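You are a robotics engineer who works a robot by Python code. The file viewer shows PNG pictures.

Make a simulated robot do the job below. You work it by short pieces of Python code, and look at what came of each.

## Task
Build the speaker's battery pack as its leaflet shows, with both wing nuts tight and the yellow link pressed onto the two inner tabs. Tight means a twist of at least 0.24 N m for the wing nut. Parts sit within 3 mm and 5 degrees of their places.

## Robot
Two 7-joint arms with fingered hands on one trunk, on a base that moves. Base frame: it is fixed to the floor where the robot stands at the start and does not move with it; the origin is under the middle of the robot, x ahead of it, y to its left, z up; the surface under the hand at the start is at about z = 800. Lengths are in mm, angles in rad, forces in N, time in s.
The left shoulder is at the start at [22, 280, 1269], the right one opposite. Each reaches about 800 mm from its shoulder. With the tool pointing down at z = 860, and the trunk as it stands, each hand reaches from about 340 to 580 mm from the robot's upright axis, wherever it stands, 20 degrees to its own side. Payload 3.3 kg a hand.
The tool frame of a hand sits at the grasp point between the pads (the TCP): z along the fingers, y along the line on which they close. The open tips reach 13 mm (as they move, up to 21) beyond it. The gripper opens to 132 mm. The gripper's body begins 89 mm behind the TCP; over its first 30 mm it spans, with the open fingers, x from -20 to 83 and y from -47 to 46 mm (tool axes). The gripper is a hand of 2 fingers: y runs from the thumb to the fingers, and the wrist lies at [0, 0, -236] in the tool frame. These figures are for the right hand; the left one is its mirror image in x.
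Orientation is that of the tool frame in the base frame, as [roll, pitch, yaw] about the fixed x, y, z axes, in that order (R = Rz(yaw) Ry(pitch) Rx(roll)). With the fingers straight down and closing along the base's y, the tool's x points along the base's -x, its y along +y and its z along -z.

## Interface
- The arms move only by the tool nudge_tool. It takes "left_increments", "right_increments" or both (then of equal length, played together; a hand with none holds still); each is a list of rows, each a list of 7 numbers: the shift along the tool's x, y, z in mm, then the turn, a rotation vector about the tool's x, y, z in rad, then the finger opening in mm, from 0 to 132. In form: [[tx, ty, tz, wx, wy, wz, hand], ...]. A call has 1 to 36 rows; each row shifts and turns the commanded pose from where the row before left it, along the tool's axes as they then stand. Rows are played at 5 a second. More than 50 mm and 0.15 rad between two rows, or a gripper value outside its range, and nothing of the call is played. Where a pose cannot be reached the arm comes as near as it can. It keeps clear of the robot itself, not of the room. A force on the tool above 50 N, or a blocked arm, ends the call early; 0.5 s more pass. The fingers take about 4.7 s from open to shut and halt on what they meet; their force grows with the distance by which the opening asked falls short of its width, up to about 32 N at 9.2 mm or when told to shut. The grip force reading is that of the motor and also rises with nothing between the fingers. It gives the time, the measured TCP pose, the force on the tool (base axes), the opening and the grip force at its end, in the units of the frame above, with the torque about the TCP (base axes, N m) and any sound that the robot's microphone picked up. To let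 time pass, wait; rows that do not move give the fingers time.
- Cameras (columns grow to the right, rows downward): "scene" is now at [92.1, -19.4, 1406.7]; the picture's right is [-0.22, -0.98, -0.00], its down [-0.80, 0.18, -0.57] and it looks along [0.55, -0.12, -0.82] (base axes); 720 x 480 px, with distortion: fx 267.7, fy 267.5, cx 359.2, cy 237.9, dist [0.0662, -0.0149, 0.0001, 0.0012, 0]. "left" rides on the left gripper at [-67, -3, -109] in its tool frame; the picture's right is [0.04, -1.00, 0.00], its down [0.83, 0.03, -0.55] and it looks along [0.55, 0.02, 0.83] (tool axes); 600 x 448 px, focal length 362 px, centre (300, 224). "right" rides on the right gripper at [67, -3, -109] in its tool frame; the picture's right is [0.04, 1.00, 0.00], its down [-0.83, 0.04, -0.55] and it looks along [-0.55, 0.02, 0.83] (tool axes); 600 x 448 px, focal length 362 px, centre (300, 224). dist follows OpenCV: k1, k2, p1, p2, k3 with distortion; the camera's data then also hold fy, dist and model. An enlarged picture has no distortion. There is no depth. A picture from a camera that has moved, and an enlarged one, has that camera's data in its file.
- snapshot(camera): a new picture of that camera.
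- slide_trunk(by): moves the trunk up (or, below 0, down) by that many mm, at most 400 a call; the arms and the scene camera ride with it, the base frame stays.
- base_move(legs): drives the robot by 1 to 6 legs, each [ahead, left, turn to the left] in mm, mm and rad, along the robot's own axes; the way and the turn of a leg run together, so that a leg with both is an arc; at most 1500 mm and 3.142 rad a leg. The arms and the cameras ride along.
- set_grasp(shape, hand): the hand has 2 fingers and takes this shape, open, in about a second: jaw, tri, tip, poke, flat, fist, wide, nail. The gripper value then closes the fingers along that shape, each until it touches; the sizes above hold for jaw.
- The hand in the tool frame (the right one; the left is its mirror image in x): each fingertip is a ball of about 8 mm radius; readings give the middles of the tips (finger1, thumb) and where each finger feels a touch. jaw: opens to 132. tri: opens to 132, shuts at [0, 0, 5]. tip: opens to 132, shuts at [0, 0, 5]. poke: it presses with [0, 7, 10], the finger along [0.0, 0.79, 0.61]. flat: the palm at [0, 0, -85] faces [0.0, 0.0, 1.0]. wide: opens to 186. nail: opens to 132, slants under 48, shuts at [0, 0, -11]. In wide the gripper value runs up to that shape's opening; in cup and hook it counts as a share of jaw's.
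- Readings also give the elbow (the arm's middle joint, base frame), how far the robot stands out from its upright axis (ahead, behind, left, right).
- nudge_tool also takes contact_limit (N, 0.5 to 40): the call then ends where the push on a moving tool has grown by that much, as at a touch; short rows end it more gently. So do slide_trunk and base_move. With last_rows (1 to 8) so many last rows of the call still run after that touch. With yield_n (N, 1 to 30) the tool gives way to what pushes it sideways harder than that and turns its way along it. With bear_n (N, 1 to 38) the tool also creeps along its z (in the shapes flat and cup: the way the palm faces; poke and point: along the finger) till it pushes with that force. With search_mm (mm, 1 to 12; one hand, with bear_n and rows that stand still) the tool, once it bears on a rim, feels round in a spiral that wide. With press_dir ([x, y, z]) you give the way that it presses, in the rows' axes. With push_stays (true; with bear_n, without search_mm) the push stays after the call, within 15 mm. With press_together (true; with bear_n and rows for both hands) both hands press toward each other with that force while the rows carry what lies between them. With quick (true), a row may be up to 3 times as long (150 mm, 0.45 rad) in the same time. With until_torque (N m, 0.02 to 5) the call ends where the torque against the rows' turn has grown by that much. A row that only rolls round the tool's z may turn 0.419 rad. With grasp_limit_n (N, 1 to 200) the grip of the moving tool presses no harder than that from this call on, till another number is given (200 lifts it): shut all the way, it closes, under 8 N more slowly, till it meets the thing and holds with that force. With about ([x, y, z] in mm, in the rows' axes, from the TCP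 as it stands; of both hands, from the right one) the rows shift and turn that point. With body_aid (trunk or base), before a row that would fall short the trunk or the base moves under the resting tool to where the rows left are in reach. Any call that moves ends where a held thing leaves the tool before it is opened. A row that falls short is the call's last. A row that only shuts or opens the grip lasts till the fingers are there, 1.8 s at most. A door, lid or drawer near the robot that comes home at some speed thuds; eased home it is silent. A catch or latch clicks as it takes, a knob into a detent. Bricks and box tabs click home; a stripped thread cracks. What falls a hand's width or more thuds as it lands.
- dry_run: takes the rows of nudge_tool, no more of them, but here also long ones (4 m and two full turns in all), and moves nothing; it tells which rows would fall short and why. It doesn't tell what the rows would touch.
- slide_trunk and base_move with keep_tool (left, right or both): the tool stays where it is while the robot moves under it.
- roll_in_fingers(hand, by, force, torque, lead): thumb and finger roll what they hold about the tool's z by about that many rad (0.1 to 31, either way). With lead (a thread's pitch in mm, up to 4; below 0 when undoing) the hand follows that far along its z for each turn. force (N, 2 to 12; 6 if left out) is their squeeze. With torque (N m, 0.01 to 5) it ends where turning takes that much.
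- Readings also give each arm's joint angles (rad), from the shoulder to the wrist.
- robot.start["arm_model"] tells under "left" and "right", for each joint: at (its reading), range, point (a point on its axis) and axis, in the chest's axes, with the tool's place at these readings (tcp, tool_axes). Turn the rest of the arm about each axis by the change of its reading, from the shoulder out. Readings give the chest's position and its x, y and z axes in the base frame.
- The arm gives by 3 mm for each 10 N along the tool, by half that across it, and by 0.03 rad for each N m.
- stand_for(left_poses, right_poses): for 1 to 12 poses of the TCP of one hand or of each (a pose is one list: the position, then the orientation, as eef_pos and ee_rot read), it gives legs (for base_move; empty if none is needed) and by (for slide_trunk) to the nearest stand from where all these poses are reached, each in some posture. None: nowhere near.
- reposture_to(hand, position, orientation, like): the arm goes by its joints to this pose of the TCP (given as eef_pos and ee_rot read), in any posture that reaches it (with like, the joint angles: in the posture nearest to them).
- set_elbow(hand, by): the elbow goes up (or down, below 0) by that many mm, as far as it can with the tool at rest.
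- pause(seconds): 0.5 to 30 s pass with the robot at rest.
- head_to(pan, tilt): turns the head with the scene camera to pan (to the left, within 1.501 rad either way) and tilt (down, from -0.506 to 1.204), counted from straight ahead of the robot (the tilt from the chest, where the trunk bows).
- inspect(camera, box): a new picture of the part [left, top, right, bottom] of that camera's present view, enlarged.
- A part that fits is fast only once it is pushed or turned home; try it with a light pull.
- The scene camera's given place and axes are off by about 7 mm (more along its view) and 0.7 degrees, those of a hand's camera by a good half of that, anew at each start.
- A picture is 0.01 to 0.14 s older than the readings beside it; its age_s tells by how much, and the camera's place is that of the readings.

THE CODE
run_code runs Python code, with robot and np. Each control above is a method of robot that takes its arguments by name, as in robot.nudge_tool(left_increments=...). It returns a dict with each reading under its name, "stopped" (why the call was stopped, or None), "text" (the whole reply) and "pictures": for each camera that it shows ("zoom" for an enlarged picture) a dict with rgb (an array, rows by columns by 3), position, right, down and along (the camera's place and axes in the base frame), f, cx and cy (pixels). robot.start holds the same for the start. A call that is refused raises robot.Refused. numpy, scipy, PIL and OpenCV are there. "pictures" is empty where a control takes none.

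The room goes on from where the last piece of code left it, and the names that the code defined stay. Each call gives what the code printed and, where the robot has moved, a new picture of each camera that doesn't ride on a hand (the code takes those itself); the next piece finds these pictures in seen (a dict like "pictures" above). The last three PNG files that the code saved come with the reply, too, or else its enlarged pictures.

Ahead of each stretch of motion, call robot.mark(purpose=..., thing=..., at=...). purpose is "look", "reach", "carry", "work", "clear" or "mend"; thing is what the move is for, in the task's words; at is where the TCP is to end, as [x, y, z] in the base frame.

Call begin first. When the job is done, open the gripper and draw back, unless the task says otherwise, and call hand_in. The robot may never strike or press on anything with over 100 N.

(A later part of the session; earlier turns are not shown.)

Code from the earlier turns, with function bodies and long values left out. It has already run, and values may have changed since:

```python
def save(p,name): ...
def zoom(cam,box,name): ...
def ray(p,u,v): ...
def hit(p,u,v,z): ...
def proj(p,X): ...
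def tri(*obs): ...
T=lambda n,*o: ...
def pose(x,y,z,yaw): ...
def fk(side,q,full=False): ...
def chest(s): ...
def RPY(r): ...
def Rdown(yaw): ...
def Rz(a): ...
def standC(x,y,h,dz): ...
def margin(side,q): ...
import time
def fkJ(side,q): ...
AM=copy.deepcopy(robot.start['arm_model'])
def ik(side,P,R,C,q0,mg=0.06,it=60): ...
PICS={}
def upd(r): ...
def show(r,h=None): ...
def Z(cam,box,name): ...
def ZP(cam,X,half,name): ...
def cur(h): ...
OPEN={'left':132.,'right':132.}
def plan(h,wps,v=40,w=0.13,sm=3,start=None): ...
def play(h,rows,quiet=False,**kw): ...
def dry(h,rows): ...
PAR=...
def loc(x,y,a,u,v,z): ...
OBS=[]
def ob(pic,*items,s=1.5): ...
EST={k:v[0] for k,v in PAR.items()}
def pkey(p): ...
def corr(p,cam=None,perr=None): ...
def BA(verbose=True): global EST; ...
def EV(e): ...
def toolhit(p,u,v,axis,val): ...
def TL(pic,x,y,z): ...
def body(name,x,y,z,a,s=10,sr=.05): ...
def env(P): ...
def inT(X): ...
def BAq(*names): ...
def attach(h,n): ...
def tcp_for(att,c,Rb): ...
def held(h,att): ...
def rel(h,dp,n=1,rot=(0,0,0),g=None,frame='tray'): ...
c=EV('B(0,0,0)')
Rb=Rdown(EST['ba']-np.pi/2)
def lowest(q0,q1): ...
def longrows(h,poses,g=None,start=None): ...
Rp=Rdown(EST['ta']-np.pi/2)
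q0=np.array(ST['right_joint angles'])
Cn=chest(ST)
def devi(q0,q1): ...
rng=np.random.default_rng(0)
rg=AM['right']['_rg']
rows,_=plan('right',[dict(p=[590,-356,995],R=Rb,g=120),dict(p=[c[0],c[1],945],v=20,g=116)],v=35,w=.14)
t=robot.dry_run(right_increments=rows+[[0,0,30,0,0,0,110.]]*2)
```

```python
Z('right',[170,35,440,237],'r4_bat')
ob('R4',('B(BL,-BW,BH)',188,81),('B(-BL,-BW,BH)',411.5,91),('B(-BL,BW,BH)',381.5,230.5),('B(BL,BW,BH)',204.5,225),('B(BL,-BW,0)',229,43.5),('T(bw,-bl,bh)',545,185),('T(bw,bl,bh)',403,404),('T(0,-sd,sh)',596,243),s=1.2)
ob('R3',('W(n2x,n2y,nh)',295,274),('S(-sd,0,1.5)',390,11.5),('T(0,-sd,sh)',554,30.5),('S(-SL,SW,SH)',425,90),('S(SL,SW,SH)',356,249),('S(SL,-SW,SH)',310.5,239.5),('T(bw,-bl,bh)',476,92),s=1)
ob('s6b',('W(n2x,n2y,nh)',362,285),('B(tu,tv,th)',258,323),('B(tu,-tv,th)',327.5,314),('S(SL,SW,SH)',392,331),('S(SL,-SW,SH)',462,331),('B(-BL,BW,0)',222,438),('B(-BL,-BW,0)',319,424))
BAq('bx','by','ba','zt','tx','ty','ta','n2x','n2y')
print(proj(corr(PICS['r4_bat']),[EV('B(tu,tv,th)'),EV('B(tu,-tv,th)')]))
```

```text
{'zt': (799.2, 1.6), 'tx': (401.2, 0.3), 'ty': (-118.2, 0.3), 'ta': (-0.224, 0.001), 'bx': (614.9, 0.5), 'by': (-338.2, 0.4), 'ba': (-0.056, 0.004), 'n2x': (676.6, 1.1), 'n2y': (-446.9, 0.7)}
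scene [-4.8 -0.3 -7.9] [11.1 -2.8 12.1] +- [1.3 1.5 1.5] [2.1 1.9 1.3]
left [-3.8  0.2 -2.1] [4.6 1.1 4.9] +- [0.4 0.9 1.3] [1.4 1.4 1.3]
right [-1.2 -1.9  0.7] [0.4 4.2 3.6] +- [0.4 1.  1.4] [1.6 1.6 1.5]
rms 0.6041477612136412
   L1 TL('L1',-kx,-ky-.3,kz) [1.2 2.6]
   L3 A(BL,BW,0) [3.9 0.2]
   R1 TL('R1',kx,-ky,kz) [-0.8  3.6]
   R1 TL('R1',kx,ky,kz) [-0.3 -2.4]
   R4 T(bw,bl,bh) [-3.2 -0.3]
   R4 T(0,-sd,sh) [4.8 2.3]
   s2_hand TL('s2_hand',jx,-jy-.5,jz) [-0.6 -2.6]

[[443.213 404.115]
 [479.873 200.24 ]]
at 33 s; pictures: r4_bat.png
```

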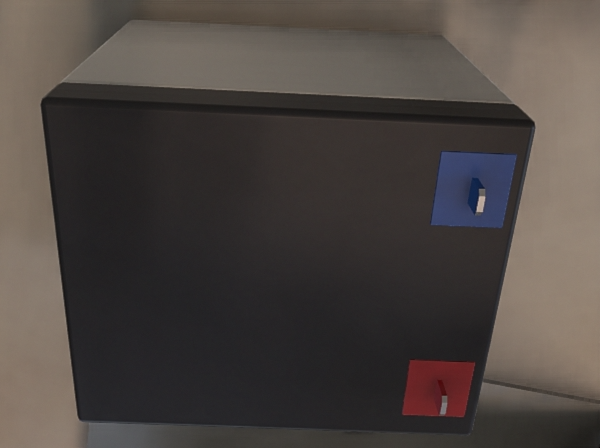

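```python
OBS[:]=[o for o in OBS if (o[0],o[1]) not in [('R4','T(0,-sd,sh)'),('L3','A(BL,BW,0)'),('R4','T(bw,bl,bh)')]]
ob('r4_bat',('B(tu,tv,th)',444,405.5),('B(tu,-tv,th)',480.5,201))
c=EV('B(0,0,0)');Rb=Rdown(EST['ba']-np.pi/2)
rows,_=plan('right',[dict(p=[c[0]-.5,c[1]+.4,885],R=Rb,g=104)],v=25,sm=2)
rows+=[[0,0,0,0,0,0,60.]]
r=play('right',rows)
P,R=cur('right');attB=(R.T@(c-P),R.T@Rz(EST['ba']));print(attB[0])
if r['stopped'] is None and r['right_finger_force']>25 and abs(attB[0][0])<2.5:
    robot.mark(purpose='carry',thing='right battery',at=list(EV('T(0,-37.2,98)')))
    Rt=Rz(EST['ta']);W=lambda s:tcp_for(attB,EV(s),Rt)
    rows,_=plan('right',[dict(p=P+[-12,2,50],v=20),dict(p=W('T(150,-170,58)')[0],R=W('T(0,0,0)')[1],v=30),dict(p=W('T(25,-168,58)')[0],v=30),dict(p=W('T(0,-52,52)')[0],v=25),dict(p=W('T(0,-39,32)')[0],v=10)],sm=3)
    t=robot.dry_run(right_increments=rows);print(t['text'])
    if t['text'].startswith('every'):
        r=play('right',rows);print(held('right',attB))
Z('right',None,'R5');Z('right',[170,10,415,193],'r5_a');Z('scene',[310,270,430,350],'s8')
```

```text
t 36.0 stopped: None
right eef_pos=[614.3, -337.5, 884.9] ee_rot=[3.141, 0.002, -1.622] contact_force=[0.4, -0.1, 0.9] ft_torque=[0.05, 0.15, 0.01] gripper_width=81.2 finger_force=32.6 fingertips=[[0.2, 48.7, 4.7], [0.1, -50.4, 4.8]] joint angles=[1.576, 0.105, -2.302, 0.653, -1.061, 0.555, -0.82]
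  + right_touch [[-0.7, 44.8, 5.2], [-1.0, -44.9, 3.6]]
  + right joints allow a turn about the tool's z of [4.014, -2.443]
[ 0.833 -0.733 85.694]
every row is in reach
right fingertips at the last pose, as now bent (base frame): [[346.0, -144.0, 912.0], [442.0, -166.0, 911.0]]
t 41.2 stopped: None
right eef_pos=[394.8, -155.3, 916.1] ee_rot=[3.139, -0.004, -1.792] contact_force=[0.3, -0.1, -14.6] ft_torque=[0.0, 0.07, -0.01] gripper_width=81.1 finger_force=31.9 fingertips=[[0.2, 48.7, 4.7], [0.1, -50.4, 4.8]] joint angles=[1.709, 0.044, -1.932, 1.88, -1.197, 0.016, 0.464]
  + right_touch [[-0.1, 45.7, 5.2], [0.1, -45.0, 3.8]]
  + right joints allow a turn about the tool's z of [2.618, -3.665]
(array([  2.561, -38.807,  31.204]), array([-0.006,  0.002, -0.002]))
at 41 s; pictures: scene, R5.png, r5_a.png, s8.png
```

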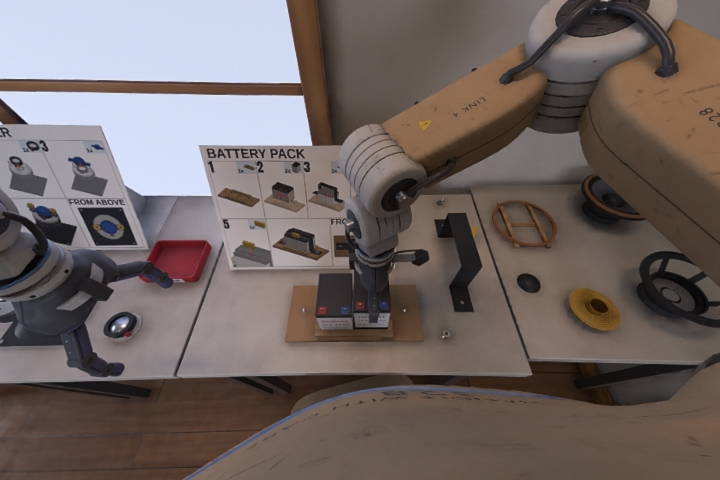

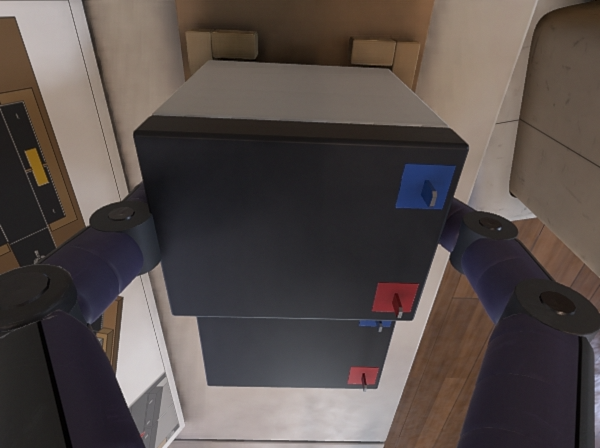

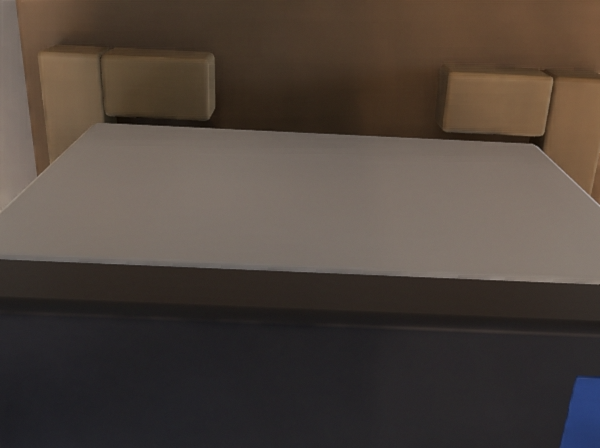

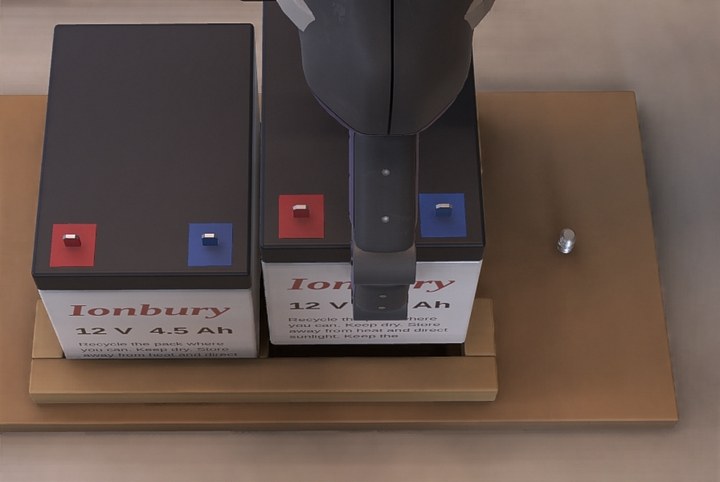

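```python
body('h2',395,-157,831,-.224)
PAR.update(p1u=(0,1),p1v=(37.25,1),p1a=(0,.015),p2u=(0,1),p2v=(-37.25,1),p2a=(0,.015))
_env2=env
def env(P):
    E=_env2(P)
    def PB(i,u,v,z):
        x=loc(P[f'p{i}u'],P[f'p{i}v'],P[f'p{i}a'],u,v,z);return E['T'](x[0],x[1],z+P['bh'])
    E['PB']=PB;return E
ob('R5',("H('h2',tu,tv,th)",400.5,312),("H('h2',tu,-tv,th)",434.5,198.5),('PB(1,tu,tv,th)',364.5,387.5),('PB(1,tu,-tv,th)',381,327.5),s=1)
ob('R5',("H('h2',BL,-BW,BH)",132,132),("H('h2',-BL,-BW,BH)",470,147),("H('h2',-BL,BW,BH)",413,321.5),("H('h2',BL,BW,BH)",171,317),('PB(1,BL,BW,BH)',207,386.5),('PB(1,-BL,BW,BH)',378,390),s=1.5)
ob('r5_a',("H('h2',BL,-BW,0)",95,123),("H('h2',-BL,-BW,0)",536,143.5),('T(pd,-pe,rh)',105,116),('T(-pd,-pe,rh)',545,137),('T(si,-pe,rh)',210,121),('T(-si,-pe,rh)',443,132),('T(ro,-po,rh)',38,52),('T(-pd,-po,rh)',554,77),s=2)
ob('s8',("H('h2',-BL,BW,0)",270,344.5),("H('h2',-BL,-BW,0)",465,342.5),("H('h2',tu,tv,th)",301,207.5),("H('h2',tu,-tv,th)",444.5,206),('T(0,-sd,sh)',568.5,234),('T(-bw,-bl,bh)',679,421),('T(bw,-bl,bh)',635,91),('T(-ro,po,rh)',28,394),('T(-ro,-po,rh)',498,391),('PB(1,tu,tv,th)',71,236.5),('PB(1,tu,-tv,th)',209,236))
BAq('h2','zt','tx','ty','ta','p1u','p1v','p1a','pd','pe','BL','BW','BH')
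print('bottom centre in tray',inT(EV("H('h2',0,0,0)")),'dyaw',EST['h2_a']-EST['ta'])
```

```text
{'zt': (799.3, 1.6), 'tx': (401.1, 0.3), 'ty': (-118.1, 0.3), 'ta': (-0.224, 0.001), 'pd': (45.6, 0.2), 'pe': (72.8, 0.2), 'BL': (44.5, 0.1), 'BW': (34.6, 0.1), 'BH': (100.7, 0.4), 'h2_x': (394.7, 0.4), 'h2_y': (-155.5, 0.4), 'h2_z': (830.3, 1.6), 'h2_rx': (-0.011, 0.003), 'h2_ry': (-0.005, 0.003), 'h2_a': (-0.227, 0.004), 'p1u': (-0.171, 0.324), 'p1v': (36.9, 0.4), 'p1a': (-0.002, 0.007)}
scene [-4.2  0.5 -8. ] [12.4 -3.7 12.6] +- [1.1 1.4 1.4] [1.9 1.7 1.2]
left [-3.8  0.3 -2.2] [4.4 0.8 5. ] +- [0.3 0.9 1.3] [1.3 1.3 1.2]
right [-1.2 -1.8  0.7] [0.7 4.4 3.2] +- [0.4 0.9 1.3] [1.5 1.5 1.2]
rms 0.5039134614023504
   L1 TL('L1',-kx,-ky-.3,kz) [1.1 2.5]
   R1 TL('R1',kx,-ky,kz) [-0.9  3.4]
   R1 TL('R1',kx,ky,kz) [-0.2 -2.6]
   l2_tray T(si,po,bh) [-2.4 -0.3]
   s2_hand TL('s2_hand',jx,-jy-.5,jz) [-0.6 -2.7]

bottom centre in tray [  2.016 -37.843  30.975] dyaw -0.0028993594942700873
at 41 s; pictures: none, as the robot has not moved
```

```python
attB=attach('right','h2')
r=play('right',rel('right',[-1.8,0,-4],rot=[.008,.003,.003]));print(held('right',attB))
Z('right',[170,10,415,193],'r6_a');Z('scene',[310,270,430,350],'s9')
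```

```text
t 41.7 stopped: None
right eef_pos=[393.7, -153.8, 912.8] ee_rot=[3.138, 0.002, -1.791] contact_force=[-0.3, -0.4, -13.3] ft_torque=[0.0, 0.02, -0.03] gripper_width=81.1 finger_force=32.4 fingertips=[[0.2, 48.7, 4.7], [0.1, -50.4, 4.8]] joint angles=[1.698, 0.047, -1.936, 1.885, -1.189, 0.0, 0.466]
  + right_touch [[-0.4, 44.6, 4.9], [-1.0, -45.1, 3.8]]
  + right joints allow a turn about the tool's z of [2.618, -3.665]
(array([  0.522, -36.111,  27.675]), array([-0.005, -0.004, -0.002]))
at 42 s; pictures: scene, r6_a.png, s9.png
```

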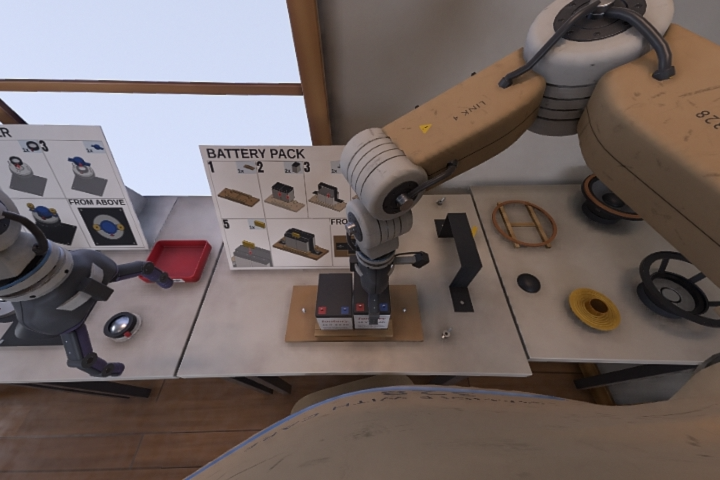

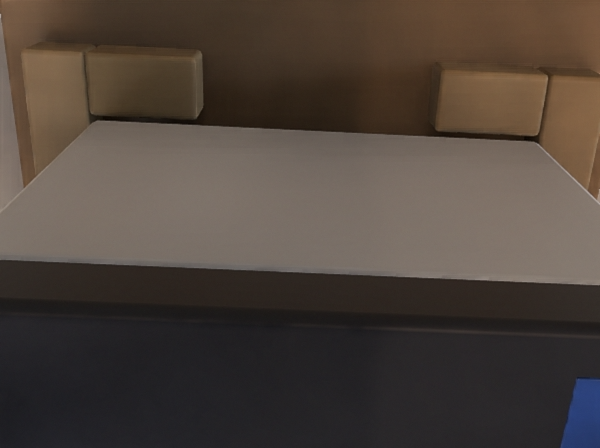

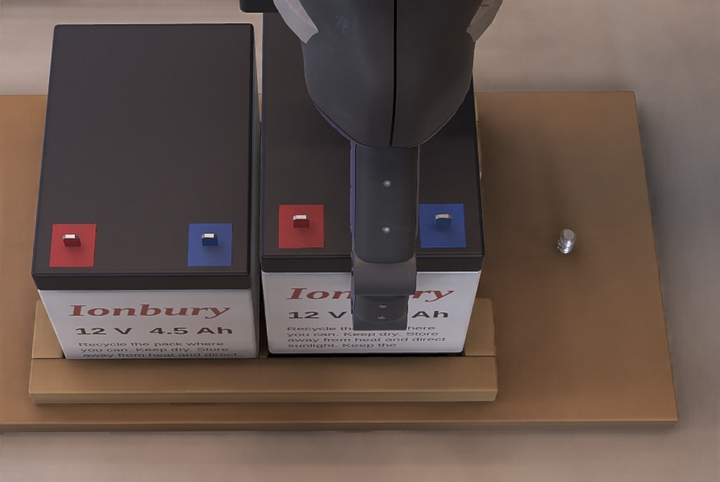

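```python
r=play('right',rel('right',[-0.2,-0.2,-20],n=6),contact_limit=13);print(held('right',attB))
Z('right',[170,10,415,193],'r6_a');Z('scene',[310,270,430,350],'s9')
```

```text
t 43.8 stopped: stopped in row 6 (right hand): the force on the tool changed by as much as was asked; the commanded pose now lies on the row's line, as far along as the tool got
right eef_pos=[391.6, -155.2, 897.8] ee_rot=[3.137, 0.003, -1.791] contact_force=[0.3, -0.5, -12.0] ft_torque=[0.04, 0.09, 0.03] gripper_width=80.8 finger_force=32.4 fingertips=[[0.2, 48.7, 4.7], [0.1, -50.4, 4.8]] joint angles=[1.665, 0.037, -1.979, 1.855, -1.154, -0.03, 0.445]
  + right_touch [[-0.6, 45.1, 4.8], [0.1, -45.2, 4.0]]
  + right joints allow a turn about the tool's z of [2.618, -3.665]
  + stopped in row 6 (right hand) the force on the tool changed by as much as was asked; the commanded pose now lies on the row's line, as far along as the tool got
(array([ -1.299, -37.858,  12.676]), array([-0.004, -0.003, -0.002]))
at 44 s; pictures: scene, r6_a.png, s9.png
```

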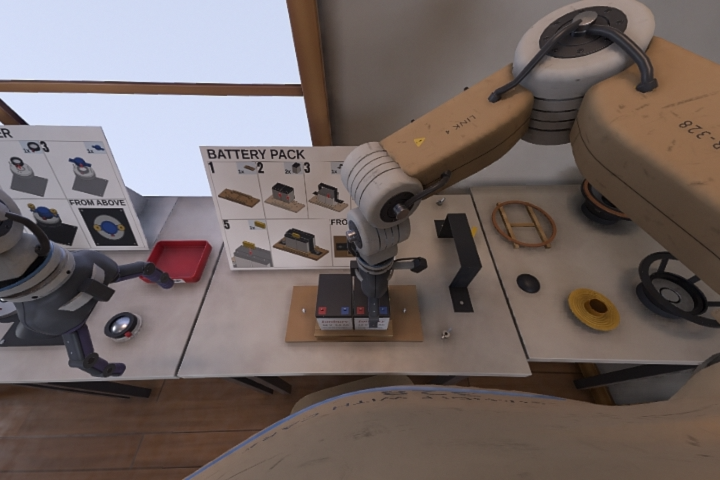

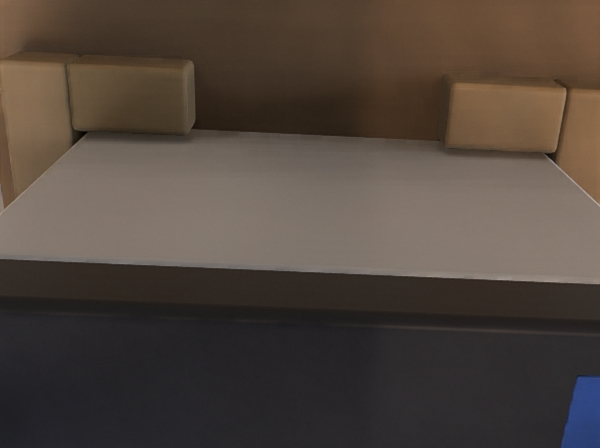

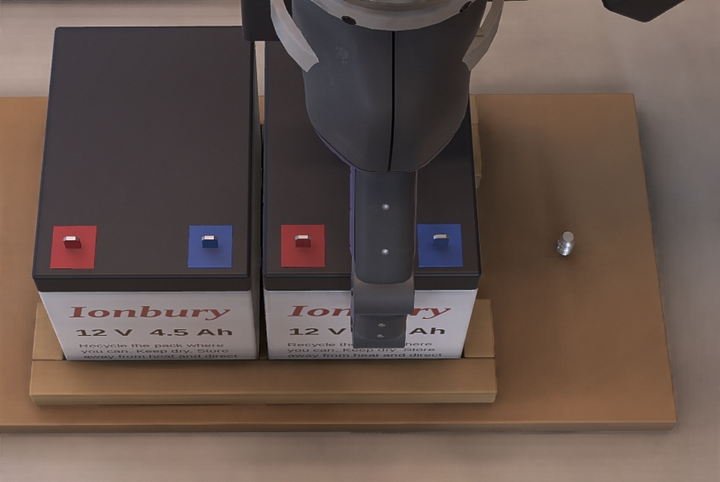

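```python
P,R=cur('right');cs=EV('S(0,0,0)')
robot.mark(purpose='clear',thing='right battery',at=list(P+[0,0,50]))
rows=rel('right',[0,0,-2.5],g=60)+[[0,0,0,0,0,0,106.]]
r=play('right',rows,quiet=True)
robot.mark(purpose='reach',thing='strap',at=[cs[0],cs[1],890])
P,R=cur('right');Rs=Rdown(EST['sa']-np.pi/2)
rr,_=plan('right',[dict(p=P+[0,-3,55],v=25,g=118),dict(p=[cs[0],cs[1],945],R=Rs,g=132)])
r=play('right',rr)
r=upd(robot.set_grasp(shape='wide',hand='right'));show(r,'right');OPEN['right']=r['right_gripper_width']
Z('right',None,'R7');Z('scene',[400,150,560,320],'s10');Z('scene',[295,270,415,350],'s10b')
```

```text
t 48.8 stopped: None
right eef_pos=[480.6, -397.9, 944.5] ee_rot=[3.14, 0.005, -1.791] contact_force=[-0.2, -0.6, 0.1] ft_torque=[0.0, -0.01, -0.01] gripper_width=130.2 finger_force=0.2 fingertips=[[0.2, 73.8, 4.5], [-0.3, -74.9, 4.1]] joint angles=[1.871, 0.733, -2.117, 1.791, -1.18, 0.136, -0.323]
  + right joints allow a turn about the tool's z of [3.316, -2.793]
t 49.7 stopped: None
right eef_pos=[480.9, -397.9, 944.1] ee_rot=[3.14, 0.005, -1.791] contact_force=[0.6, 0.0, 0.2] ft_torque=[-0.01, -0.01, 0.03] gripper_width=184.6 finger_force=0.1 fingertips=[[0.2, 100.7, -11.7], [0.5, -101.0, -14.9]] joint angles=[1.869, 0.733, -2.117, 1.789, -1.178, 0.136, -0.325]
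at 50 s; pictures: scene, R7.png, s10.png, s10b.png
```

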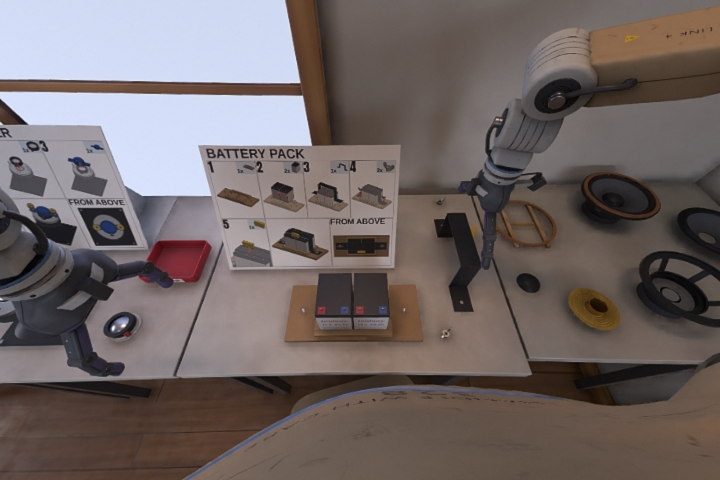

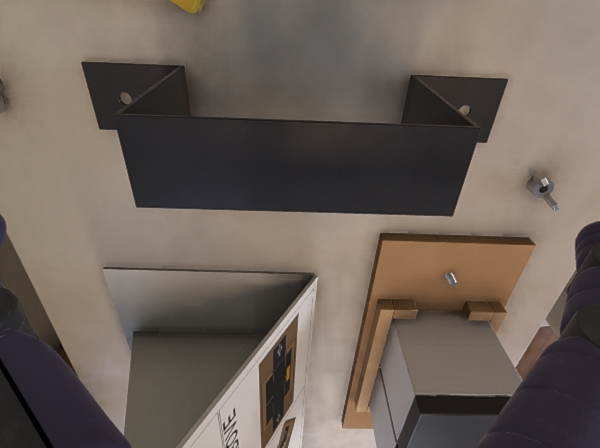

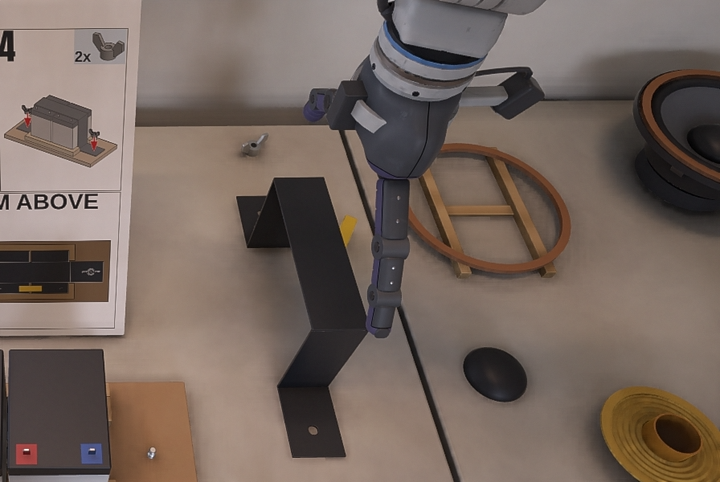

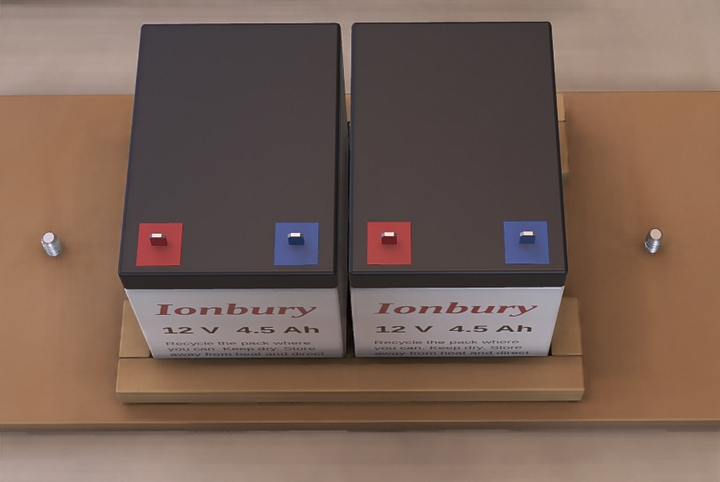

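```python
ob('R7',('S(SF,-SW,1.5)',81,62),('S(-SF,-SW,1.5)',508,78.5),('S(SL,-SW,SH)',114,114.5),('S(-SL,-SW,SH)',480,127.5),('S(SL,SW,SH)',135.5,207),('S(-SL,SW,SH)',452.5,216.5),('S(SF,SW,1.5)',99.5,129),('S(-SF,SW,1.5)',486.5,142.5),('T(0,-sd,sh)',453.5,282),('T(-bw,-bl,bh)',536,244),s=1)
ob('s10b',('T(0,sd,sh)',48.5,237),('T(0,-sd,sh)',655.5,234),('PB(1,tu,tv,th)',157.5,236.5),('PB(1,tu,-tv,th)',295.5,235.5),('PB(2,tu,tv,th)',389.5,234.5),('PB(2,tu,-tv,th)',528,233.5),('T(-ro,po,rh)',115,394),('T(-ro,-po,rh)',585,391))
BAq('sx','sy','sa','SH','SL','SW','zt','p1u','p1v','p2u','p2v')
cs=EV('S(0,0,0)');Rs=Rdown(EST['sa']-np.pi/2)
rows,_=plan('right',[dict(p=[cs[0],cs[1],890],R=Rs,g=163)],v=20,sm=2)
r=play('right',rows)
Z('right',None,'R8');Z('scene',[420,190,540,300],'s11')
```

```text
{'zt': (799.3, 1.6), 'sx': (479.9, 0.4), 'sy': (-397.1, 0.3), 'sa': (-0.219, 0.002), 'SW': (21.9, 0.1), 'SL': (75.7, 0.2), 'SH': (104.0, 0.4), 'p1u': (-0.173, 0.291), 'p1v': (36.9, 0.4), 'p2u': (0.044, 0.429), 'p2v': (-37.0, 0.5)}
scene [-4.3  0.5 -8.1] [12.4 -3.5 13. ] +- [1.1 1.4 1.4] [1.8 1.6 1.1]
left [-3.8  0.2 -2.3] [4.2 0.5 5.2] +- [0.3 0.9 1.3] [1.3 1.3 1.2]
right [-1.1 -1.9  0.4] [1.3 4.1 3.4] +- [0.4 0.9 1.3] [1.4 1.4 1.2]
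rms 0.5080351153957462
   L1 TL('L1',-kx,-ky-.3,kz) [1.2 2.4]
   R1 TL('R1',kx,-ky,kz) [-1.1  3.5]
   R1 TL('R1',kx,ky,kz) [-0.6 -2.6]
   l2_tray T(si,po,bh) [-2.4 -0.3]
   s2_hand TL('s2_hand',jx,-jy-.5,jz) [-0.6 -2.8]

t 51.1 stopped: None
right eef_pos=[479.1, -396.7, 889.8] ee_rot=[-3.141, -0.003, -1.788] contact_force=[0.4, -0.6, -0.7] ft_torque=[-0.02, 0.01, 0.0] gripper_width=163.4 finger_force=0.1 fingertips=[[0.0, 88.7, -3.3], [-0.1, -90.5, -5.1]] joint angles=[1.728, 0.702, -2.142, 1.721, -1.084, 0.038, -0.358]
  + right joints allow a turn about the tool's z of [3.491, -2.793]
at 51 s; pictures: scene, R8.png, s11.png
```

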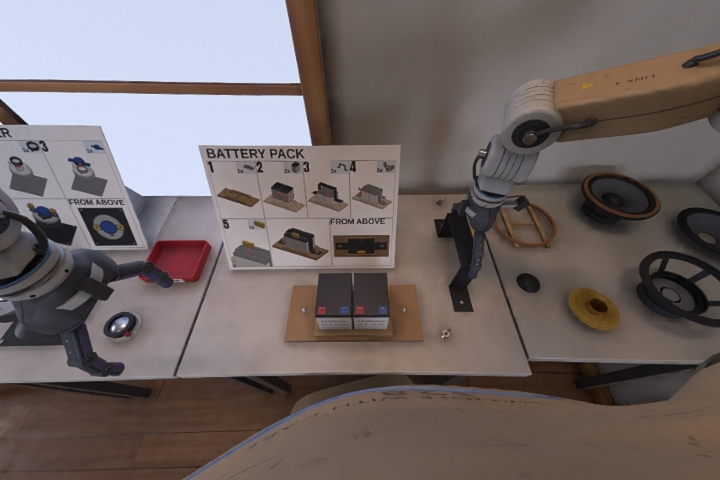

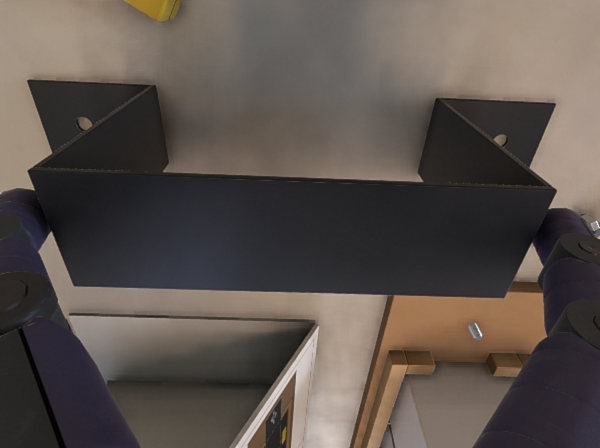

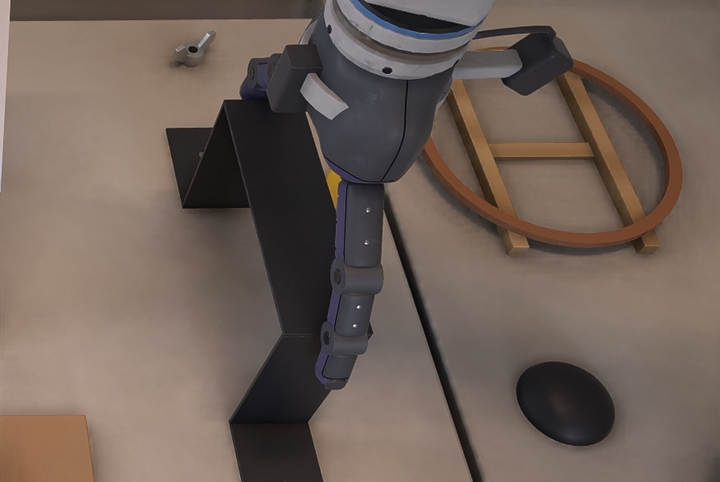

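```python
r=play('right',[[0,0,0,0,0,0,132.]],grasp_limit_n=18)
P,R=cur('right');attS=(R.T@(cs-P),R.T@Rz(EST['sa']));print(attS[0])
tc=r.get('right_touch')
ok=r['stopped'] is None and r['right_finger_force']>12 and tc is not None and len(tc)==2
print(ok)
if ok:
    robot.mark(purpose='carry',thing='strap',at=list(EV('T(0,0,103)')))
    W=lambda s,a:dict(zip(('p','R'),tcp_for(attS,EV(s),Rz(EST['ta']+a))))
    rows,_=plan('right',[dict(p=P+[0,0,35],v=15),dict(**W('T(110,-225,120)',-.25),v=30),dict(**W('T(5,-25,138)',-np.pi/2),v=30,w=.13),dict(**W('T(0,0,128)',-np.pi/2),v=15)],sm=3)
    t=robot.dry_run(right_increments=rows);print(len(rows),t['text'])
    if t['text'].startswith('every'):
        r=play('right',rows);print(held('right',attS))
Z('right',None,'R9');Z('scene',[280,245,430,345],'s12')
```

```text
t 52.2 stopped: None
right eef_pos=[479.4, -396.3, 890.3] ee_rot=[-3.139, -0.003, -1.788] contact_force=[0.8, -1.1, 1.8] ft_torque=[-0.01, -0.04, 0.01] gripper_width=155.2 finger_force=17.8 fingertips=[[0.1, 82.1, 0.5], [0.0, -82.8, -1.1]] joint angles=[1.73, 0.703, -2.142, 1.721, -1.086, 0.038, -0.358]
  + left_mean force [-0.33, 0.07, 0.34]
  + right_mean force [0.41, -0.21, 1.51]
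  + right_touch [[-0.1, 74.4, -13.3], [-0.2, -77.6, -13.1]]
  + right joints allow a turn about the tool's z of [3.491, -2.793]
[ 0.423 -0.426 91.008]
True
21 every row is in reach
right fingertips at the last pose, as now bent (base frame): [[420.0, -39.0, 1019.0], [383.0, -200.0, 1020.0]]
t 57.3 stopped: None
right eef_pos=[400.9, -119.5, 1019.4] ee_rot=[3.138, -0.009, 2.921] contact_force=[0.9, -1.0, -3.9] ft_torque=[0.0, 0.0, -0.01] gripper_width=154.3 finger_force=18.0 fingertips=[[0.1, 82.1, 0.5], [0.0, -82.8, -1.1]] joint angles=[1.983, -0.021, -1.81, 1.829, -1.222, 0.328, 2.082]
  + right_touch [[0.2, 75.2, -12.0], [-0.7, -75.9, -11.7]]
  + right joints allow a turn about the tool's z of [0.873, -4.887]
(array([ -1.002,  -1.473, 129.103]), array([ 0.   ,  0.01 , -1.568]))
at 57 s; pictures: scene, R9.png, s12.png
```

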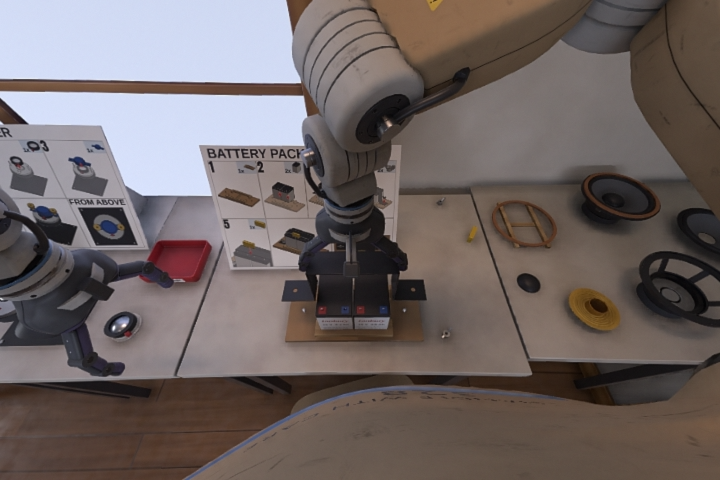

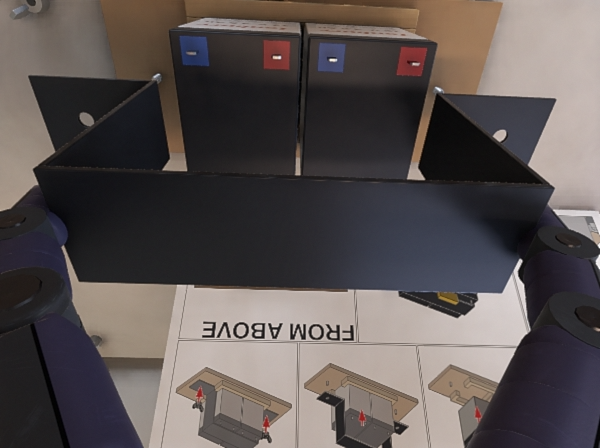

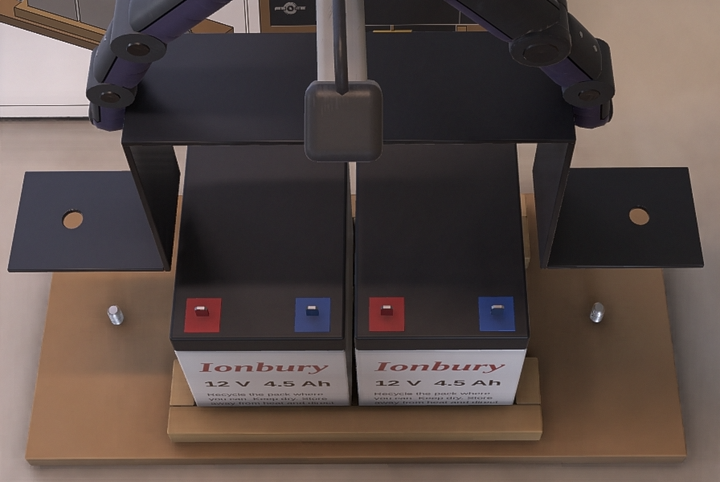

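```python
body('h3',400,-119,928,-.224)
ob('R9',("H('h3',-SW,-SF,2)",28,75),("H('h3',-SW,SF,2)",556,98),("H('h3',-SW,-SL,SH)",33.5,168),("H('h3',-SW,SL,SH)",555,187.5),("H('h3',SW,-SL,SH)",77.5,281.5),("H('h3',SW,SL,SH)",502,293),('PB(2,tu,-tv,th)',190,54),('PB(2,tu,tv,th)',276,58),('PB(1,tu,-tv,th)',332,60),('PB(1,tu,tv,th)',415,64),('T(0,-sd,sh)',156.5,77.5),s=.9)
ob('s12',("H('h3',0,sd,2)",72,218.5),("H('h3',0,-sd,2)",639,215),("H('h3',-SW,SF,2)",7,270),("H('h3',SW,SF,2)",24,171),("H('h3',-SW,-SF,2)",705,266),("H('h3',SW,-SF,2)",688,167),("H('h3',-SW,SL,SH)",121,142),("H('h3',-SW,-SL,SH)",577,139),('T(0,sd,sh)',113,309.5),('T(0,-sd,sh)',599,307),('PB(1,tu,tv,th)',200.5,308.5),('PB(2,tu,-tv,th)',497,306.5))
BAq('h3','zt','tx','ty','ta','p1v','p2v')
print('bottom centre in tray',inT(EV("H('h3',0,0,0)")),'dyaw',EST['h3_a']-EST['ta'])
for v in(1,-1):print(inT(EV(f"H('h3',0,{v}*sd,0)")))
```

```text
{'zt': (799.3, 1.6), 'tx': (400.8, 0.2), 'ty': (-118.1, 0.2), 'ta': (-0.225, 0.001), 'p1v': (36.8, 0.3), 'p2v': (-37.2, 0.4), 'h3_x': (398.5, 0.4), 'h3_y': (-120.4, 0.3), 'h3_z': (926.8, 1.6), 'h3_rx': (-0.0, 0.002), 'h3_ry': (0.026, 0.003), 'h3_a': (-0.224, 0.002)}
scene [-4.1  0.7 -8. ] [12.5 -3.7 13. ] +- [0.9 1.3 1.4] [1.7 1.5 1. ]
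left [-3.8  0.3 -2.2] [4.  0.4 5.1] +- [0.3 0.9 1.3] [1.3 1.3 1.2]
right [-1.  -1.6  0.4] [1.  4.8 2.6] +- [0.3 0.9 1.3] [1.4 1.3 1.1]
rms 0.5400574375520397
   R1 TL('R1',kx,-ky,kz) [-1.4  3.1]
   R1 TL('R1',kx,ky,kz) [-0.9 -2.6]
   R7 S(SL,-SW,SH) [-1.6  0.2]
   R9 T(0,-sd,sh) [-1.3  3.5]
   s2_hand TL('s2_hand',jx,-jy-.5,jz) [-0.7 -3. ]

bottom centre in tray [ -1.705  -2.767 127.435] dyaw 0.00045643759378008464
[ -1.758 112.39  127.43 ]
[  -1.653 -117.923  127.439]
at 57 s; pictures: none, as the robot has not moved
```

```python
attS=attach('right','h3');Rt=Rz(EST['ta'])
W=lambda s:dict(zip(('p','R'),tcp_for(attS,EV(s),Rt)))
rows,_=plan('right',[dict(**W('T(0,0,121)'),v=5),dict(**W('T(0,0,29)'),v=12)],sm=1)
r=play('right',rows,contact_limit=5);print(held('right',attS))
Z('right',None,'R10');Z('scene',[285,262,425,356],'s13')
```

```text
t 60.5 stopped: stopped in row 8 (right hand): the force on the tool changed by as much as was asked; the commanded pose now lies on the row's line, as far along as the tool got
right eef_pos=[402.4, -115.0, 965.5] ee_rot=[3.141, 0.017, 2.919] contact_force=[-0.4, 0.2, 0.7] ft_torque=[-0.01, -0.01, -0.02] gripper_width=131.6 finger_force=0.1 fingertips=[[-0.1, 75.5, 5.4], [0.0, -75.0, 5.0]] joint angles=[1.859, -0.068, -1.89, 1.805, -1.187, 0.175, 2.086]
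  + right joints allow a turn about the tool's z of [0.873, -3.491]
  + stopped in row 8 (right hand) the force on the tool changed by as much as was asked; the commanded pose now lies on the row's line, as far along as the tool got
(array([ 1.16 ,  1.686, 73.515]), array([-0.003, -0.   , -0.002]))
at 60 s; pictures: scene, R10.png, s13.png
```

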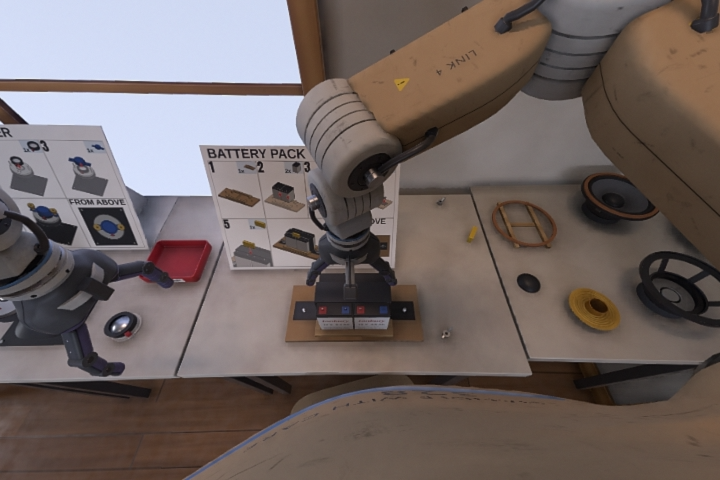

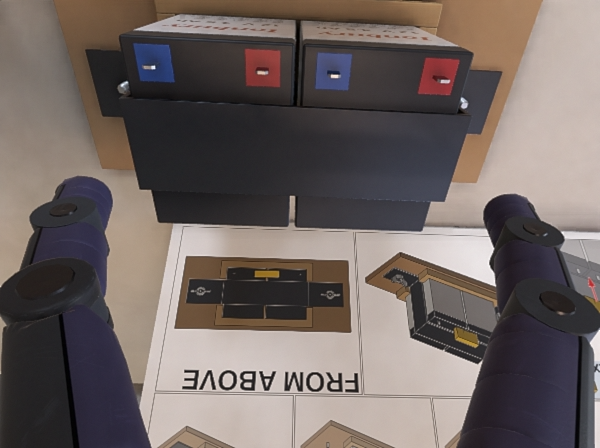

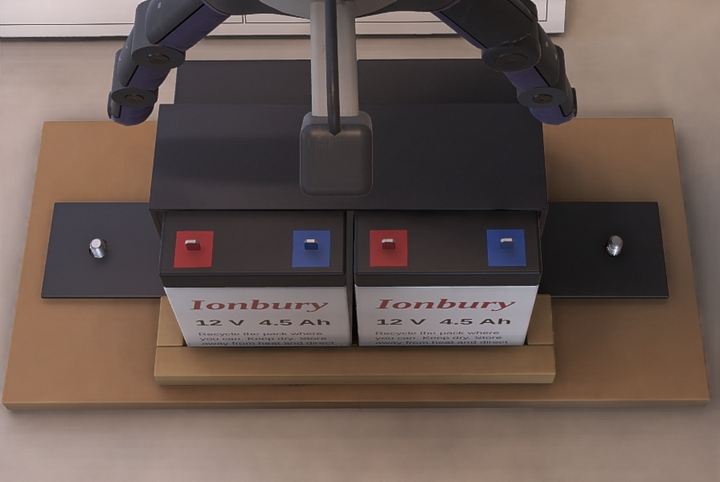

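```python
print(r['text'])
Z('right',[70,30,190,120],'r10_a');Z('right',[400,45,520,135],'r10_b');Z('scene',[295,270,415,350],'s13b')
```

```text
t: 60.5
left_eef_pos: [387.2, 201.1, 1013.5]
left_ee_rot: [-3.137, -0.007, -1.899]
left_contact_force: [-0.1, 0.3, -0.2]
left_ft_torque: [-0.02, 0.0, 0.01]
left_gripper_width: 108.1
left_finger_force: 0.0
left_shape: jaw
left_fingertips: [[-0.3, 62.9, 4.9], [-0.5, -62.9, 4.9]]
left_joint angles: [2.119, 0.754, -2.044, 2.337, -1.234, 0.209, -0.372]
left_elbow: [315.3, 383.4, 1380.1]
right_eef_pos: [402.4, -115.0, 965.5]
right_ee_rot: [3.141, 0.017, 2.919]
right_contact_force: [-0.4, 0.2, 0.7]
right_ft_torque: [-0.01, -0.01, -0.02]
right_gripper_width: 131.6
right_finger_force: 0.1
right_shape: wide
right_fingertips: [[-0.1, 75.5, 5.4], [0.0, -75.0, 5.0]]
right_joint angles: [1.859, -0.068, -1.89, 1.805, -1.187, 0.175, 2.086]
right_elbow: [394.3, -311.9, 1344.9]
right joints allow a turn about the tool's z of: [0.873, -3.491]
trunk travel left (down, up): [-552.0, 208.0]
robot x, y, heading: [92.9, -77.6, -0.005]
stands out: [372.0, 298.0, 534.0, 334.0]
chest position: [98.2, -72.6, 1271.2]
chest axes: [[0.9999, 0.0001, -0.0138], [-0.0001, 1.0, -0.0016], [0.0138, 0.0016, 0.9999]]
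head pan, tilt: [-0.218, 0.963]
stopped in row 8 (right hand): the force on the tool changed by as much as was asked; the commanded pose now lies on the row's line, as far along as the tool got
at 60 s; pictures: r10_a.png, r10_b.png, s13b.png
```

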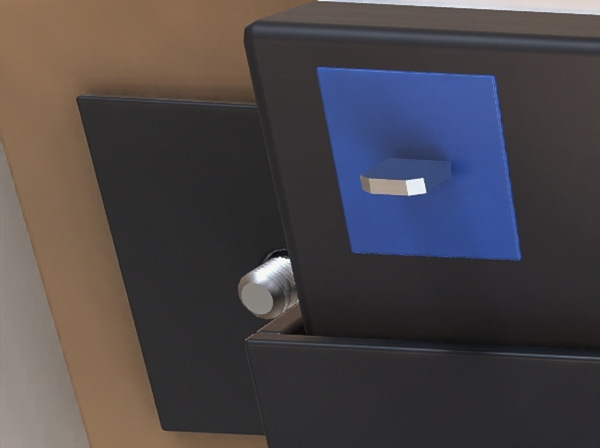

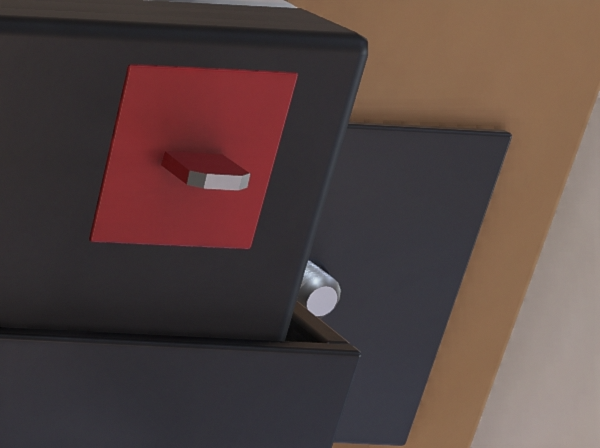

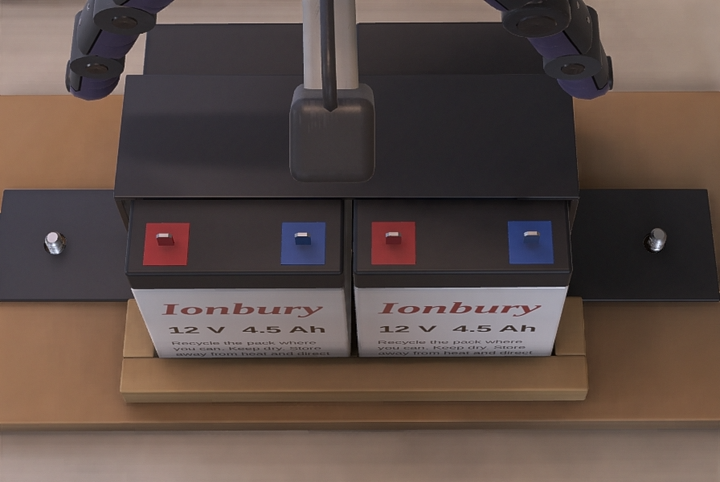

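```python
body('h4',401,-118,811,-.224)
ob('R10',("H('h4',SW,-SL,SH)",139,189),("H('h4',SW,SL,SH)",446,201.5),('PB(2,tu,tv,th)',261.5,72.5),('PB(1,tu,-tv,th)',334,76),('T(bw,-bl,bh)',103,171),('T(bw,bl,bh)',477,182),s=1)
ob('r10_a',("H('h4',-SW,-SF,2)",76,99),("H('h4',SW,-SF,2)",162,431),("H('h4',-SW,-SL,SH)",245,341),('T(0,-sd,sh)',258,299),('PB(2,tu,-tv,th)',389,187),s=3)
ob('r10_b',("H('h4',-SW,SF,2)",512,134),("H('h4',SW,SF,2)",405,445),("H('h4',-SW,SL,SH)",361,354),('T(0,sd,sh)',322,301),('PB(1,tu,tv,th)',223.5,182),s=3)
ob('s13',("H('h4',-SW,SF,2)",41,297),("H('h4',SW,SF,2)",54,202),("H('h4',-SW,-SF,2)",669,297),("H('h4',SW,-SF,2)",657,201),("H('h4',-SW,SL,SH)",149,209),("H('h4',-SW,-SL,SH)",548,208),('T(0,sd,sh)',95.5,243.5),('T(0,-sd,sh)',616.5,240.5))
BAq('h4','zt','tx','ty','ta','p1v','p2v','bh','sh','th','tu','tv','nh','n1x','n1y')
print('strap bottom centre in tray',inT(EV("H('h4',0,0,0)")),'dyaw',EST['h4_a']-EST['ta'])
save(PICS['r0_nut'],'a.png');ZP('scene',(307,-304,805),60,'s14');
```

```text
{'zt': (799.2, 1.5), 'tx': (400.6, 0.2), 'ty': (-118.0, 0.2), 'ta': (-0.224, 0.001), 'bh': (11.7, 0.3), 'sh': (23.5, 0.4), 'n1x': (306.8, 0.4), 'n1y': (-303.3, 0.5), 'nh': (9.7, 0.7), 'tu': (-35.4, 0.2), 'tv': (22.1, 0.1), 'th': (107.9, 0.3), 'p1v': (36.8, 0.3), 'p2v': (-37.1, 0.3), 'h4_x': (401.2, 0.4), 'h4_y': (-117.6, 0.3), 'h4_z': (811.5, 1.6), 'h4_rx': (-0.0, 0.002), 'h4_ry': (-0.005, 0.003), 'h4_a': (-0.229, 0.002)}
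scene [-4.2  0.9 -7.8] [12.3 -3.8 12.7] +- [0.9 1.2 1.4] [1.6 1.4 1. ]
left [-3.8  0.2 -1.9] [3.6 0.5 4.9] +- [0.4 0.9 1.3] [1.3 1.3 1.2]
right [-1.1 -1.6  0.9] [1.  5.8 2.5] +- [0.3 0.9 1.3] [1.3 1.2 1. ]
rms 0.5490470467936038
   L1 TL('L1',-kx,ky-.3,kz) [ 0.5 -2.5]
   R1 TL('R1',kx,-ky,kz) [-1.7  2.9]
   R1 TL('R1',kx,ky,kz) [-0.9 -2.8]
   R10 T(bw,-bl,bh) [-0.1 -1.9]
   R9 T(0,-sd,sh) [-1.6  3.7]
   s2_hand TL('s2_hand',jx,-jy-.5,jz) [-0.7 -3.2]
   s2_hand TL('s2_hand',kx,ky-.3,kz) [2.6 0.4]

strap bottom centre in tray [ 0.448  0.509 12.34 ] dyaw -0.004786641562830429
at 60 s; pictures: a.png, s14.png
```

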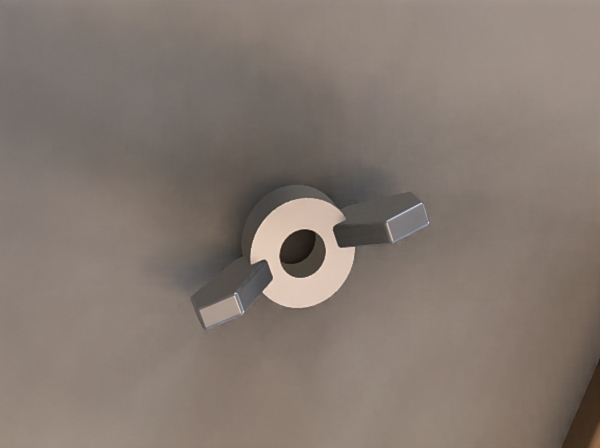

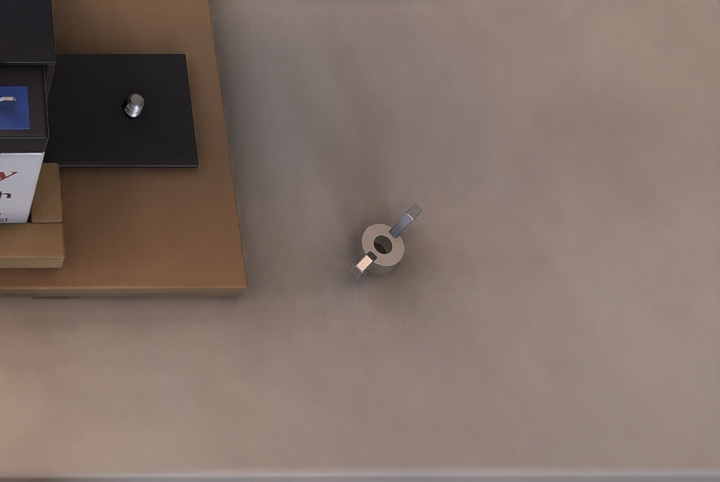

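```python
C=lambda n:corr(PICS[n])
a1,e1=tri((C('r0_nut'),408,222),(C('s14'),414,212),(C('l4_b'),148,246));a2,e2=tri((C('r0_nut'),220,311),(C('s14'),363,264),(C('l4_b'),76,200))
print(a1,e1,a2,e2,np.linalg.norm(a1-a2),np.arctan2(*(a1-a2)[[1,0]]),(a1+a2)/2)
zt_=EST['zt']
print('hub dia',np.linalg.norm(hit(C('r0_nut'),302,197,zt_+10)-hit(C('r0_nut'),302,308,zt_+10)),'hole',np.linalg.norm(hit(C('r0_nut'),302,229,zt_+10)-hit(C('r0_nut'),302,278,zt_+10)))
zz=(a1[2]+a2[2])/2
print('span',np.linalg.norm(hit(C('r0_nut'),427,213,zz)-hit(C('r0_nut'),202,320,zz)),'thick',np.linalg.norm(hit(C('r0_nut'),423,202,zz)-hit(C('r0_nut'),430,225,zz)))
b1=hit(C('r1_nut2'),245,294,zz);b2=hit(C('r1_nut2'),372,268,zz);print(b1,b2,np.linalg.norm(b1-b2),np.arctan2(*(b1-b2)[[1,0]]),(b1+b2)/2)
LK=[tri((C('r0_link'),*u0),(C('r1_link'),*u1)) for u0,u1 in[((367,179),(331,146)),((414,209),(379,183)),((285,324),(217,329)),((238,294),(170,291)),((396,109),(346,86)),((434,134),(386,119)),((385,139),(340,110))]]
for x in LK:print(x)
LKp=np.array([x[0] for x in LK]);print(LKp[:4].mean(0),np.linalg.norm(LKp[0]-LKp[3]),np.linalg.norm(LKp[0]-LKp[1]),np.arctan2(*(LKp[3]+LKp[2]-LKp[0]-LKp[1])[[1,0]]))
# column corners
print(tri((C('L1'),225,213),(C('L2'),424,358)),tri((C('L1'),238,170),(C('L2'),397,270)),tri((C('L1'),290,166),(C('L2'),458,267)))
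```

```text
[ 308.644 -302.062  830.369] [13.5, 8.3, 9.7] [ 304.929 -303.804  806.891] [15.0, 9.2, 9.8] 23.833802014200398 0.43863190326145335 [ 306.787 -302.933  818.63 ]
hub dia 15.322188507139526 hole 6.766130467511906
span 33.66725396414571 thick 3.3106219300272555
[ 679.896 -459.298  818.63 ] [ 671.192 -432.612  818.63 ] 28.069621536523684 -1.2555106436148937 [ 675.544 -445.955  818.63 ]
(array([ 520.688, -469.978,  819.884]), [0.1, 0.1])
(array([ 527.679, -461.707,  820.147]), [0.0, 0.0])
(array([ 559.967, -491.139,  819.574]), [0.1, 0.1])
(array([ 551.491, -499.097,  820.215]), [0.0, 0.0])
(array([ 520.517, -469.092,  798.502]), [0.1, 0.1])
(array([ 526.998, -462.058,  798.318]), [0.2, 0.2])
(array([ 520.31 , -469.266,  808.034]), [0.1, 0.1])
[ 539.956 -480.48   819.955] 42.389365898337935 10.83316241365 -0.7480992087109721
(array([179.584,  13.641, 813.978]), [2.7, 2.7]) (array([181.013,  13.507, 668.082]), [2.0, 2.0]) (array([183.192, -76.04 , 668.273]), [0.6, 0.6])
at 60 s; pictures: none, as the robot has not moved
```

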